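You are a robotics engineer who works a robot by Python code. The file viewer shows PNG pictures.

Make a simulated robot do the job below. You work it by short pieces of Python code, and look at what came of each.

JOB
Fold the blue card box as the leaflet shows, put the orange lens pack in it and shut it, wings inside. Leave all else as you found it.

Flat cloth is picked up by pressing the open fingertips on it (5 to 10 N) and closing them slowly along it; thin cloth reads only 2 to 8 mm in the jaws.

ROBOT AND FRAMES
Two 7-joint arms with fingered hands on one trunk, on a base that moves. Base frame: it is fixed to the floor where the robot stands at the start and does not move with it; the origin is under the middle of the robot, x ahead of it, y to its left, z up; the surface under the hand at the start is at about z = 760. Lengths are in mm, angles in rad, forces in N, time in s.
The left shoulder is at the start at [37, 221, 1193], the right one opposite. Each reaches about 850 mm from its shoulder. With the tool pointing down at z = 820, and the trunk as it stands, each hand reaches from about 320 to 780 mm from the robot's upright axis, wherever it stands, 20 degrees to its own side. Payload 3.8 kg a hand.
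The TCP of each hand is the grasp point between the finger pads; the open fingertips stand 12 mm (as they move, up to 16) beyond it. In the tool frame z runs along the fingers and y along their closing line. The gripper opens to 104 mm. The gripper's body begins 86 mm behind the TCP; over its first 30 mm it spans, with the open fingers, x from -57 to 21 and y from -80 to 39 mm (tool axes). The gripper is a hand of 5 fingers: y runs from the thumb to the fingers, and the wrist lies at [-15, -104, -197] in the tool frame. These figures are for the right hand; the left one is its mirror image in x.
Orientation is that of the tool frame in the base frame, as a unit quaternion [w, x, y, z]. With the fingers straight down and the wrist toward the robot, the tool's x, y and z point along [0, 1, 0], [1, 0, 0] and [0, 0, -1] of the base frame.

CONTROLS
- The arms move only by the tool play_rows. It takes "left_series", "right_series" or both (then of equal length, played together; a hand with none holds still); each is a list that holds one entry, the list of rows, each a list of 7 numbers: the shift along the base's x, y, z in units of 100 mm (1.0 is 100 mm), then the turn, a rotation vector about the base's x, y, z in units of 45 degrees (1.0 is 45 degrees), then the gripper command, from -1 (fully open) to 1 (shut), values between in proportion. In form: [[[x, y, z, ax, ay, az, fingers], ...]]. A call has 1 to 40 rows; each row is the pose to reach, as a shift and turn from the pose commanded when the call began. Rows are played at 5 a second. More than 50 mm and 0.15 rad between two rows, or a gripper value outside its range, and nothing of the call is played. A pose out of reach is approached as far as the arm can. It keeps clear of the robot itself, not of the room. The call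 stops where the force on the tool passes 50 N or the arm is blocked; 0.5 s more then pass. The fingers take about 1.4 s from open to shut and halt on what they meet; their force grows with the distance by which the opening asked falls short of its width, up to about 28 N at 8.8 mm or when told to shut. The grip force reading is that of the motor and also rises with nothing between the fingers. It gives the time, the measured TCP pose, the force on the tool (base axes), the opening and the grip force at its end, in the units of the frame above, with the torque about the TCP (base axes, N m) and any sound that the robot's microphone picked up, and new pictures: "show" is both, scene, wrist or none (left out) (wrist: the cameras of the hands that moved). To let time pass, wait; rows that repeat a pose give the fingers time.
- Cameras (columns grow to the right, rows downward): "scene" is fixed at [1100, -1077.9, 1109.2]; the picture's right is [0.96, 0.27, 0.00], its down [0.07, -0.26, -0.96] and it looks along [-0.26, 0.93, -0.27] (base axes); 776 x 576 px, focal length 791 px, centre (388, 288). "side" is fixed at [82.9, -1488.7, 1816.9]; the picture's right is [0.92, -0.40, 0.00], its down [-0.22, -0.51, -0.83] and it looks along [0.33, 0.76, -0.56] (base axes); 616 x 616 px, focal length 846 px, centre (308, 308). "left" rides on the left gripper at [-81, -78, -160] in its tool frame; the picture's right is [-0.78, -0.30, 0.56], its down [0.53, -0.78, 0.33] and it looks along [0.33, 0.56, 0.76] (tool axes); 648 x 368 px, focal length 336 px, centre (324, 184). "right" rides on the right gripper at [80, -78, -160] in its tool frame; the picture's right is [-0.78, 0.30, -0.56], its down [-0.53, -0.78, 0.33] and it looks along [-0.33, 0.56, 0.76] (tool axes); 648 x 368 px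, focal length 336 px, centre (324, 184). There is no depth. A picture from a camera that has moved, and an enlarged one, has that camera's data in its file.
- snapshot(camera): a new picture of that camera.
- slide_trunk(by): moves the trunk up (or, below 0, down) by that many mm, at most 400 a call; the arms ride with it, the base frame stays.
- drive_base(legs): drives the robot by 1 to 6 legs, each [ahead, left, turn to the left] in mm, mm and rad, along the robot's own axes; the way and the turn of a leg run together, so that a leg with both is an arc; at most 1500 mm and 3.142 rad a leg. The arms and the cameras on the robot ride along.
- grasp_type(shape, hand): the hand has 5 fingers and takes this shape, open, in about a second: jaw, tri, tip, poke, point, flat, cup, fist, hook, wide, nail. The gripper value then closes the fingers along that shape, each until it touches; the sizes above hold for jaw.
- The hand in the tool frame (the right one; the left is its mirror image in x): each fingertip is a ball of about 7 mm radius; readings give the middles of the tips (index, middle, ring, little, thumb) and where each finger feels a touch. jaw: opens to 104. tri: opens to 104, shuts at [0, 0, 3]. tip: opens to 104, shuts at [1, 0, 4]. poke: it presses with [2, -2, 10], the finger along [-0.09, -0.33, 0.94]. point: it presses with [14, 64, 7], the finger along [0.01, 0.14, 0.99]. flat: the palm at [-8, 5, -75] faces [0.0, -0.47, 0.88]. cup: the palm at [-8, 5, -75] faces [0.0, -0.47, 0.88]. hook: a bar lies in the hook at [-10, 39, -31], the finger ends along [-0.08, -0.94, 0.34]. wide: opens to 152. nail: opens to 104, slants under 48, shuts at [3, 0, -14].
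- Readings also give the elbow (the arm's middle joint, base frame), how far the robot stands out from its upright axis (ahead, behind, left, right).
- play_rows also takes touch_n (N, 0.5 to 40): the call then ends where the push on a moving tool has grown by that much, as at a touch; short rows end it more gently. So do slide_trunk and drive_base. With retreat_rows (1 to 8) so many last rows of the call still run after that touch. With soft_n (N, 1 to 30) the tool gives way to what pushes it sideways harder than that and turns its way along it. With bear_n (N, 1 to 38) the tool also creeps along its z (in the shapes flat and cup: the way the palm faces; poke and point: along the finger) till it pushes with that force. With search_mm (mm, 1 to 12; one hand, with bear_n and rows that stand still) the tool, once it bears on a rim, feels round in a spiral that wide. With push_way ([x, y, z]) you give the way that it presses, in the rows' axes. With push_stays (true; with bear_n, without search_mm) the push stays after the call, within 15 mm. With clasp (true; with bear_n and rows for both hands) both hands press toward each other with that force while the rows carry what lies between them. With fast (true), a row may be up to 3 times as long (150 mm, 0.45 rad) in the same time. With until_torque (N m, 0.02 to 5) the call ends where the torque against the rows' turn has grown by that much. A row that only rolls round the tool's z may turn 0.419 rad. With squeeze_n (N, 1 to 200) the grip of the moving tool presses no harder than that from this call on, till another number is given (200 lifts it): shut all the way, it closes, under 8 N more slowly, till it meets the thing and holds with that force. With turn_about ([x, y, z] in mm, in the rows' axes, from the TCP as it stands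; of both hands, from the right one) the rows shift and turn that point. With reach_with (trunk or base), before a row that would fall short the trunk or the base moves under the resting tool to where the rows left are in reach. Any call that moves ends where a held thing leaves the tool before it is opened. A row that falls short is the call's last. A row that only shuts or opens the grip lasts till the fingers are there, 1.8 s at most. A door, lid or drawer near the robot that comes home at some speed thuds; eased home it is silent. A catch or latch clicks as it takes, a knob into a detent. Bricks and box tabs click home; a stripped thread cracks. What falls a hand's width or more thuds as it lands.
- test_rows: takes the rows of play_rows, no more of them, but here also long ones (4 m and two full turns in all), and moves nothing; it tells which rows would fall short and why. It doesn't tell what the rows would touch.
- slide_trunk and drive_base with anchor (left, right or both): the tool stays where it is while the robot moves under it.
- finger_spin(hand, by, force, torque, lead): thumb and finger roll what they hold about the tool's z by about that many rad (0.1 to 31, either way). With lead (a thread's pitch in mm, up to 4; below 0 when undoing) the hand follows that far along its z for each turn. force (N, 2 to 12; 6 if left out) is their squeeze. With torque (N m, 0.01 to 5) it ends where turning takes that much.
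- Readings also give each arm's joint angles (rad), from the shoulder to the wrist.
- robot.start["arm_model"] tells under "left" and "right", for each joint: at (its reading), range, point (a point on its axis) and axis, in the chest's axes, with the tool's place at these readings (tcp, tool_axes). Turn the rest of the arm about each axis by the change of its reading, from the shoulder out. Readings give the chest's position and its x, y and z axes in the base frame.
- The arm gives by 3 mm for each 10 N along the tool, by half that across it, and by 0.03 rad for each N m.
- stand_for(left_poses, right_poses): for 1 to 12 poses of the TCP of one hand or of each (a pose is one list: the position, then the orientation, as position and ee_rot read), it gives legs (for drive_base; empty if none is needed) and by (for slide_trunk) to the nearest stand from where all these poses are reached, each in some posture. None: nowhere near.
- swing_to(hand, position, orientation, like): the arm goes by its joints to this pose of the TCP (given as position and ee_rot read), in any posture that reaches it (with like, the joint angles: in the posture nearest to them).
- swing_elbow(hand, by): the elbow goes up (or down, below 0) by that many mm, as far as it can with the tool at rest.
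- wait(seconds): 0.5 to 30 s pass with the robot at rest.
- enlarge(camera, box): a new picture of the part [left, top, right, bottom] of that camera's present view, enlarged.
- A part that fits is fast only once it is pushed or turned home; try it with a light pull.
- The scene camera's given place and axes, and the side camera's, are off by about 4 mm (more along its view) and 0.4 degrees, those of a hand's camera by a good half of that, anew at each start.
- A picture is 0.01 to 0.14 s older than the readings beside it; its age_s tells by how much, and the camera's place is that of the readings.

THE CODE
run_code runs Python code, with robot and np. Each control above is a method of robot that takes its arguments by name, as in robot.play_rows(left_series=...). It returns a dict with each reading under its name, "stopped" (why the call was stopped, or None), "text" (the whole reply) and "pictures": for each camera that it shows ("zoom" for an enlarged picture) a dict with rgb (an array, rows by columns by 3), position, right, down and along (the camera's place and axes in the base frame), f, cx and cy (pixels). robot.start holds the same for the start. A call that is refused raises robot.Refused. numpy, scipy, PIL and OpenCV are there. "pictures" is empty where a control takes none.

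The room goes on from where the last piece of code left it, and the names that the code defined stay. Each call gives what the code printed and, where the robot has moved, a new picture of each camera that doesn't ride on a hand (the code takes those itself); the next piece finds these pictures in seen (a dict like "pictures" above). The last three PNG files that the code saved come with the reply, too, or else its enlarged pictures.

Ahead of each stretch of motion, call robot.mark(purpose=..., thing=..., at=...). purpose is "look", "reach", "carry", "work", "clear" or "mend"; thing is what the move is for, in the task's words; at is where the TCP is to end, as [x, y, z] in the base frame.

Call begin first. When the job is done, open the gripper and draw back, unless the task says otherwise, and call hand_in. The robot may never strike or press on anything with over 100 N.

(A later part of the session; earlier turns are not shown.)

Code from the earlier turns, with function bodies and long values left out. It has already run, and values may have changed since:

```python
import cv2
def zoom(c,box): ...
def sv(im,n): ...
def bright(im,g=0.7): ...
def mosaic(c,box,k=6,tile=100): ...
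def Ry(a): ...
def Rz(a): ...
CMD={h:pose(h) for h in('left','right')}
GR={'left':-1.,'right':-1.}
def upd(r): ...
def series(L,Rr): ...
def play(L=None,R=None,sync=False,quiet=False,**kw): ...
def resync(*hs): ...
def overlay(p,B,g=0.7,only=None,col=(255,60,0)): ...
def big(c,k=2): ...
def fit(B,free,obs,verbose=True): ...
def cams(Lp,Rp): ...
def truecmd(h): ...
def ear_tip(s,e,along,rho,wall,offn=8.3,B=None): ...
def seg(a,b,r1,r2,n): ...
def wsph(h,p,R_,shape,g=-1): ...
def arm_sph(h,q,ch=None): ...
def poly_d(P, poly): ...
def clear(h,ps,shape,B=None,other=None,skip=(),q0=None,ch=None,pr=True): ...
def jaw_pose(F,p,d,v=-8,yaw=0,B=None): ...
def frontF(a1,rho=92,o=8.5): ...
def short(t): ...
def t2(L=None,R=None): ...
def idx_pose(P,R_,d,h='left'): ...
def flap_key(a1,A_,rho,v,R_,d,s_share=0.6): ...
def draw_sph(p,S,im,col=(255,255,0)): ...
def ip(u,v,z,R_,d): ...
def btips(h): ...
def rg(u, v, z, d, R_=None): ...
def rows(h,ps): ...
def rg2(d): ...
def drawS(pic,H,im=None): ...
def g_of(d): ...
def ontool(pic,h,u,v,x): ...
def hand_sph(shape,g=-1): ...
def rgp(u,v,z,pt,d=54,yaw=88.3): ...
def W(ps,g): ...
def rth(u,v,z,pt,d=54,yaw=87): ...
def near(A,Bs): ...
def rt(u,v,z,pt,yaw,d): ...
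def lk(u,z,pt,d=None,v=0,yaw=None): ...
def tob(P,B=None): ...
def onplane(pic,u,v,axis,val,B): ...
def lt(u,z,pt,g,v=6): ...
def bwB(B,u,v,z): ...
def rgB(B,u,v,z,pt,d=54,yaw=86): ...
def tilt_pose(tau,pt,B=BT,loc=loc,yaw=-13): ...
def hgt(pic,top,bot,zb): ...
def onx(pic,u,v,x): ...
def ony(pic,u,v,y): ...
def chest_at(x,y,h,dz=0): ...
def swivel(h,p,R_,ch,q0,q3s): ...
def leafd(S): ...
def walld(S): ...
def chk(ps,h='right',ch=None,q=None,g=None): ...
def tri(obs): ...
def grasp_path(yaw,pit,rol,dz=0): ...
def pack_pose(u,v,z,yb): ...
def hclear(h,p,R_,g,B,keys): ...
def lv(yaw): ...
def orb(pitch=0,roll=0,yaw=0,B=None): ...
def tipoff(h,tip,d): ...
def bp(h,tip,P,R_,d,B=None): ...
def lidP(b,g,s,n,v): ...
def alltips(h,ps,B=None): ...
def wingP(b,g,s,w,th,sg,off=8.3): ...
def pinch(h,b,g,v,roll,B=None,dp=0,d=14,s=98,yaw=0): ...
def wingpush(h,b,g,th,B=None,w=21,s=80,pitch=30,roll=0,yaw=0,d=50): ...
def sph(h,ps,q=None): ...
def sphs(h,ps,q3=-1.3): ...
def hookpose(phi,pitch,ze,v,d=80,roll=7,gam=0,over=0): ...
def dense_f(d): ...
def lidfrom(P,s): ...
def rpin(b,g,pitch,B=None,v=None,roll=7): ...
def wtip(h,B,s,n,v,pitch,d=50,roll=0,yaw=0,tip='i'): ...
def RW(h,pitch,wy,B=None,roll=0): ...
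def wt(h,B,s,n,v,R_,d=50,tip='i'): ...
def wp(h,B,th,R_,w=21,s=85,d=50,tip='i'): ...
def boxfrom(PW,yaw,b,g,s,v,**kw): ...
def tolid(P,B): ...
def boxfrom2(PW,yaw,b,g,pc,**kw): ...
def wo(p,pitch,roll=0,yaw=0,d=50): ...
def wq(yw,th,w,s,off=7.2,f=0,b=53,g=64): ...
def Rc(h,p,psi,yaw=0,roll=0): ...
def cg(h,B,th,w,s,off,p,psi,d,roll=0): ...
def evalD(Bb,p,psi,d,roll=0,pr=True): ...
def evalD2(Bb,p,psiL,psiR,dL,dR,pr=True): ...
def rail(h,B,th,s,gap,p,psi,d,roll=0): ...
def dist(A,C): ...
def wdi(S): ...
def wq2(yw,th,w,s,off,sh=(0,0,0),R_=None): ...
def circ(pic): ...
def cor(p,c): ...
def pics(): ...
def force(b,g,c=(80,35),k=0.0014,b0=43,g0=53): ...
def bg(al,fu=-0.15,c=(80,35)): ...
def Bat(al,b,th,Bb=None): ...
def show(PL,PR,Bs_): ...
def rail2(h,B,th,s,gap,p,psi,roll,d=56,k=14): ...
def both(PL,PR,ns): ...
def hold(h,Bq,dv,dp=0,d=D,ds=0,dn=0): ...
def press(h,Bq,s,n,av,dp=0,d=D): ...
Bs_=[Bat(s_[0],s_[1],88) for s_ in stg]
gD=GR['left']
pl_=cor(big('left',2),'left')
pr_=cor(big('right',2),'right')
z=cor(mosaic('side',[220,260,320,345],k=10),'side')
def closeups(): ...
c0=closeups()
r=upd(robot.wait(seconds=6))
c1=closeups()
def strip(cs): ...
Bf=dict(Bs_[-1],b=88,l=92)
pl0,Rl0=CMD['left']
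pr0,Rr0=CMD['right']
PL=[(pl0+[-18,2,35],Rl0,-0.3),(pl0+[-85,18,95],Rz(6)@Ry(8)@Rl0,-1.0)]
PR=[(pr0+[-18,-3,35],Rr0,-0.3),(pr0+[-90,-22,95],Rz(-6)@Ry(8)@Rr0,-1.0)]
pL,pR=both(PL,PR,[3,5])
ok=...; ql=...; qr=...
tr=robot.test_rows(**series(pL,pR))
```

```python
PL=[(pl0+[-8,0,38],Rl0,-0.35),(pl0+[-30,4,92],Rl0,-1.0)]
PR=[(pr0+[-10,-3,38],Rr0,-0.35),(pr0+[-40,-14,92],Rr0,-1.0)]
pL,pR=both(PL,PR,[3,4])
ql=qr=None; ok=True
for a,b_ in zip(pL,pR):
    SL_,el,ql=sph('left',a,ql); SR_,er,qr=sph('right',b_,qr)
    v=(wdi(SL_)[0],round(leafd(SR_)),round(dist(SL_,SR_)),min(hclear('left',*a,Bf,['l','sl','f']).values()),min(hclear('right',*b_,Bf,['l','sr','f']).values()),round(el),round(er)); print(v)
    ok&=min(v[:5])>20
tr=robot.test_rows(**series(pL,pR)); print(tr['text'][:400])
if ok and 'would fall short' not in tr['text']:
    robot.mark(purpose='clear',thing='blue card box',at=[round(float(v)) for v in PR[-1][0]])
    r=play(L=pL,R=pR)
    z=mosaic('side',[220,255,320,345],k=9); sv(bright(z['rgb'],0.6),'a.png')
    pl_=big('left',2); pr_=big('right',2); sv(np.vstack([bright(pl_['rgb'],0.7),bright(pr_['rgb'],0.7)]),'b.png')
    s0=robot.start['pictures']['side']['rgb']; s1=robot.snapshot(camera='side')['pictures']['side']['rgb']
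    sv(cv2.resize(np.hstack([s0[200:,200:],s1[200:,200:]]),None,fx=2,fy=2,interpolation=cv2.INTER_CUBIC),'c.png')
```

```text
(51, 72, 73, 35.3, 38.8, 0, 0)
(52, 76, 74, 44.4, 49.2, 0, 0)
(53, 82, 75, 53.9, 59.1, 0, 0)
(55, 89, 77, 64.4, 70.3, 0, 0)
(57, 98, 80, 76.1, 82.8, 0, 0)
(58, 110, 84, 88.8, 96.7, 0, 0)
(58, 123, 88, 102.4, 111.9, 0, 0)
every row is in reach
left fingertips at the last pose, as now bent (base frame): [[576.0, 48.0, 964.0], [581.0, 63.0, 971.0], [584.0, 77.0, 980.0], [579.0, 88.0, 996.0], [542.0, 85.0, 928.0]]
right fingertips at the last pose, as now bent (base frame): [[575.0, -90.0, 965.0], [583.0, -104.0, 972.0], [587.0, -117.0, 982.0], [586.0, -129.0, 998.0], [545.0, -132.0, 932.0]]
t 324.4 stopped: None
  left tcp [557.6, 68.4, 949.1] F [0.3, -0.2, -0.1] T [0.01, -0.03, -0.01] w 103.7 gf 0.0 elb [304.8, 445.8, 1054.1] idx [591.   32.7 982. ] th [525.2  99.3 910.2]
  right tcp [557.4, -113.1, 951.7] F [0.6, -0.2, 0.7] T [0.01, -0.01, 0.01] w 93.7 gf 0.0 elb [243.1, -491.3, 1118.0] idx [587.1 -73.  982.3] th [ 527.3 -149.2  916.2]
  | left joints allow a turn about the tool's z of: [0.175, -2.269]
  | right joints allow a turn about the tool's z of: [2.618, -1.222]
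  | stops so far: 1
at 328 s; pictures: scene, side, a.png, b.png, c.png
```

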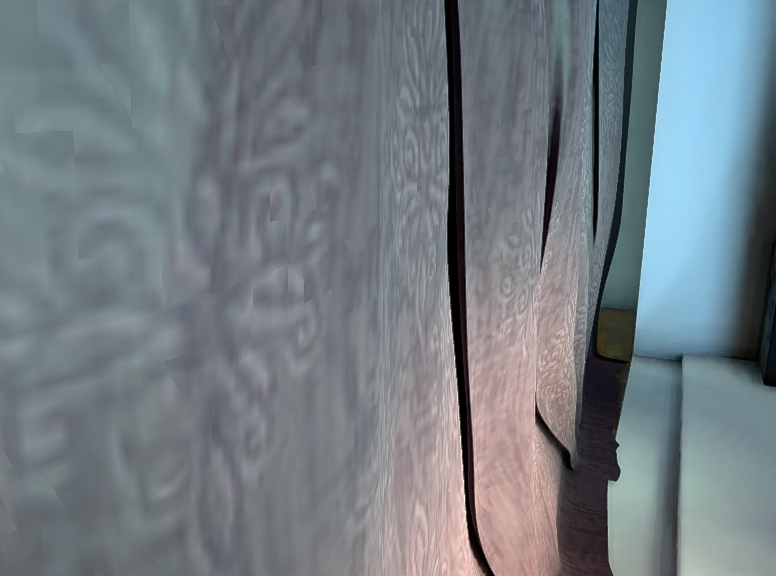

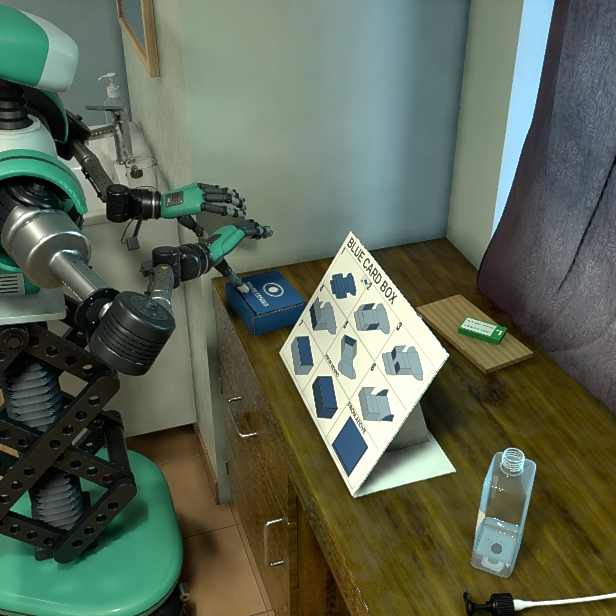

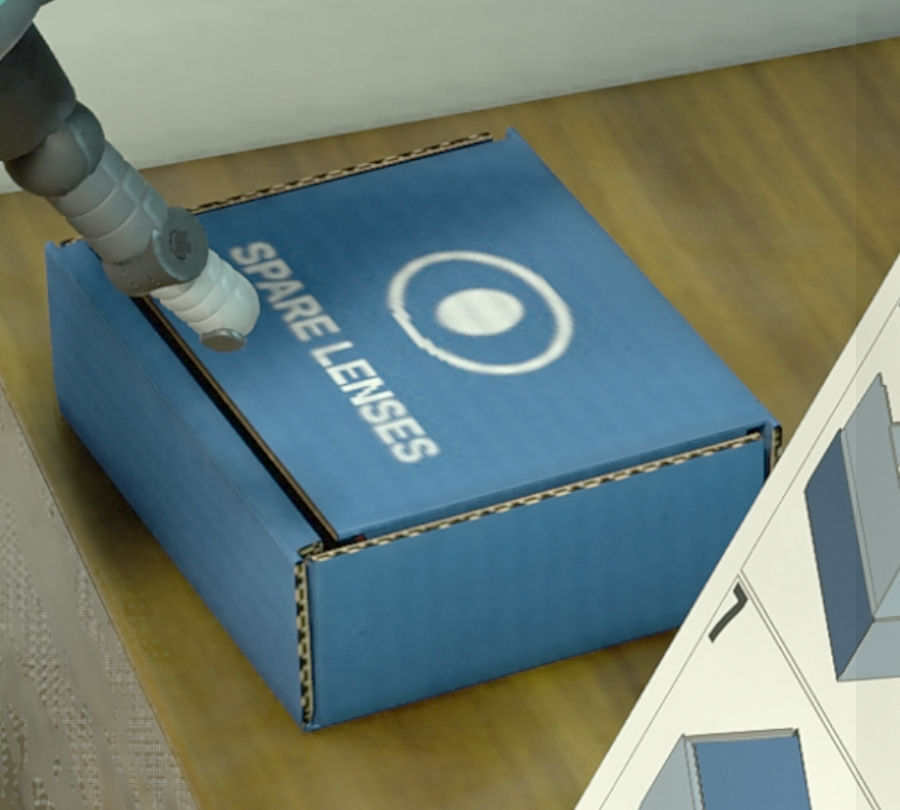

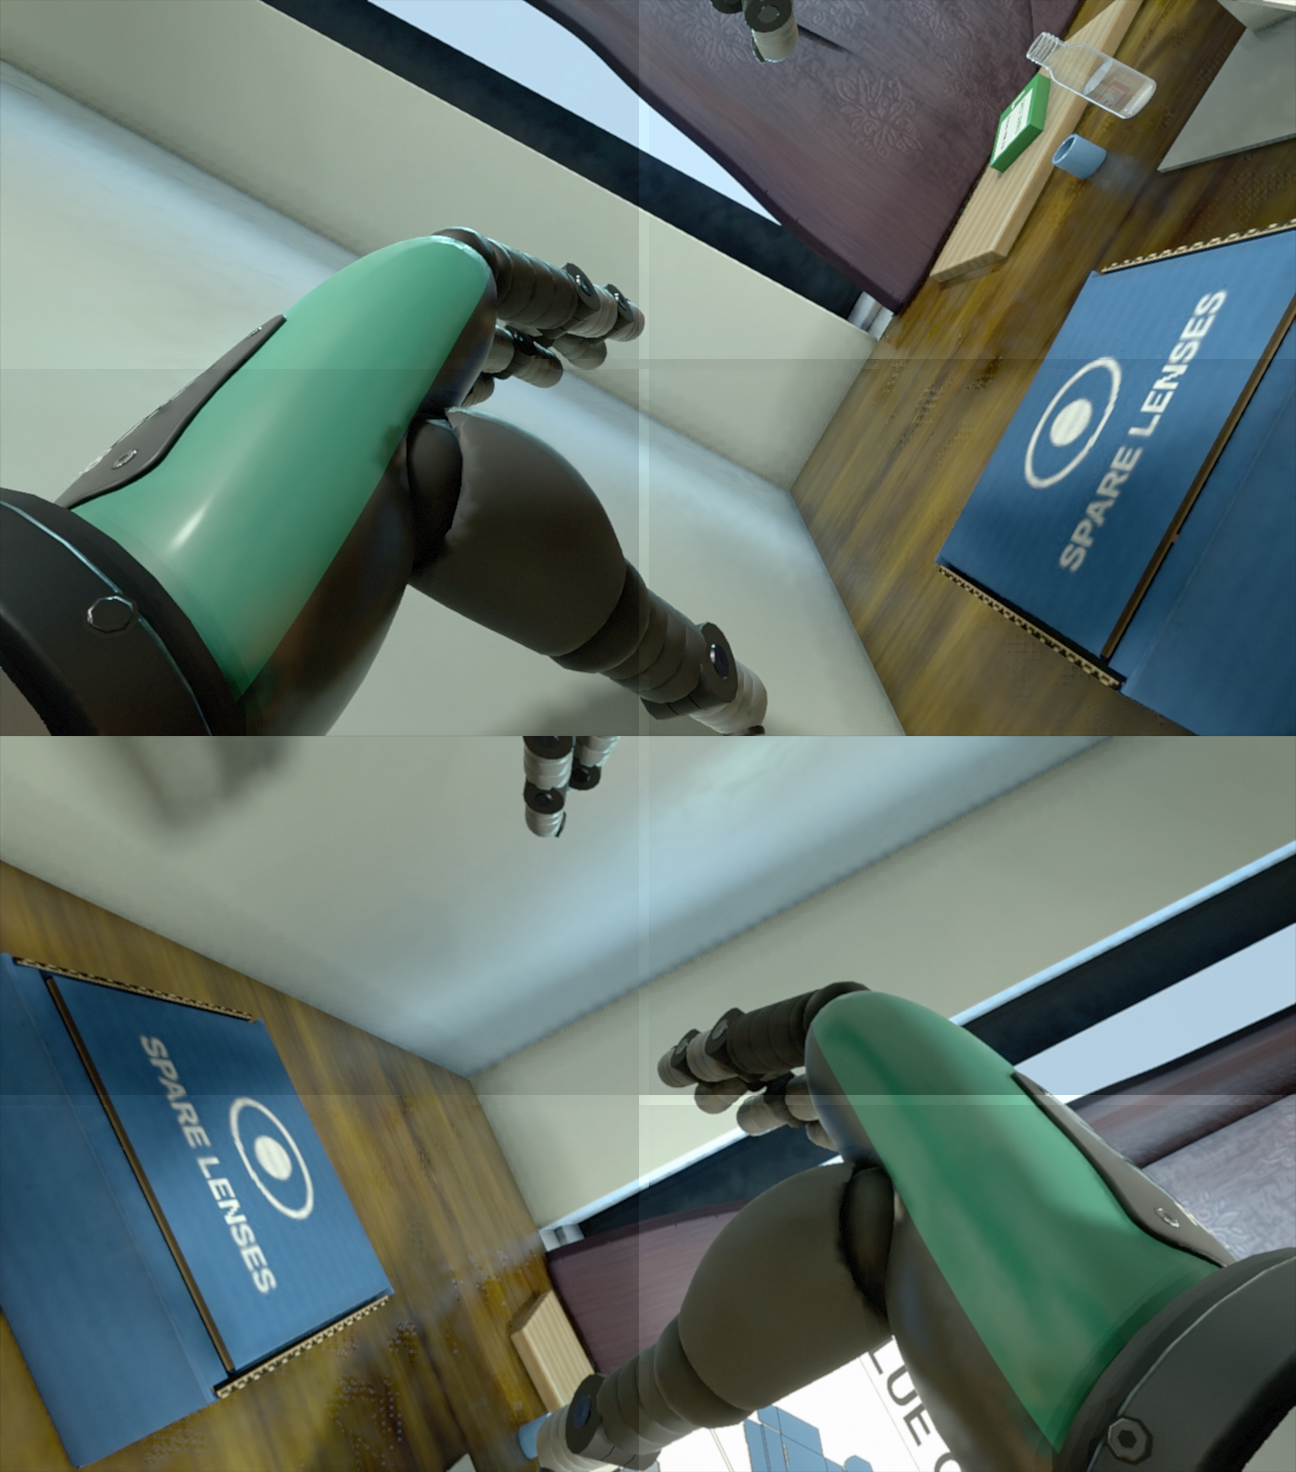

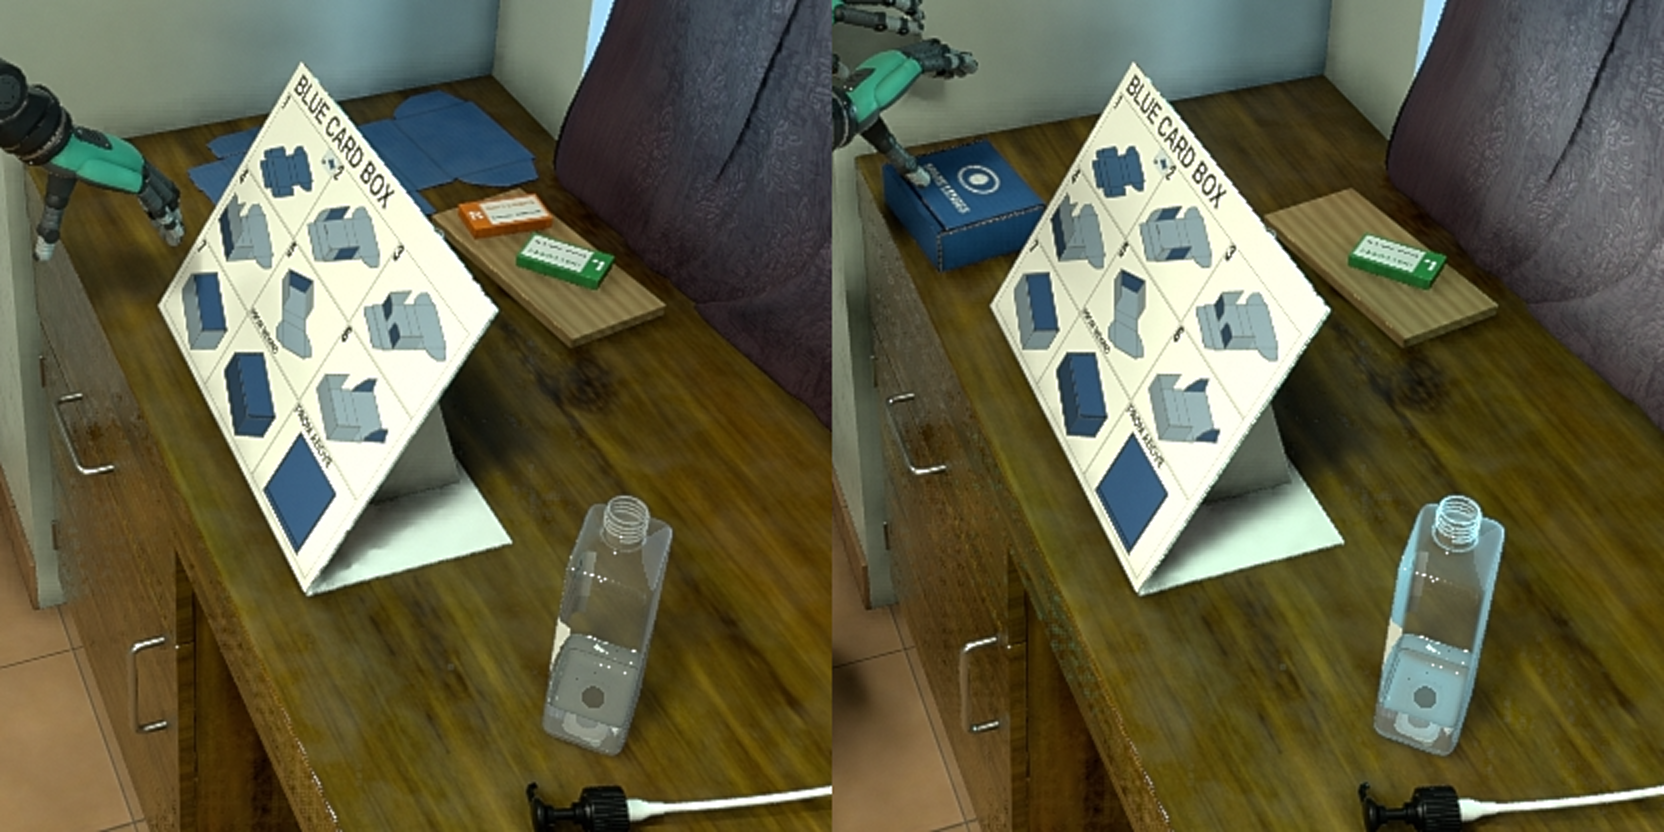

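Request:
hand_in()

```text
Handed in.
```

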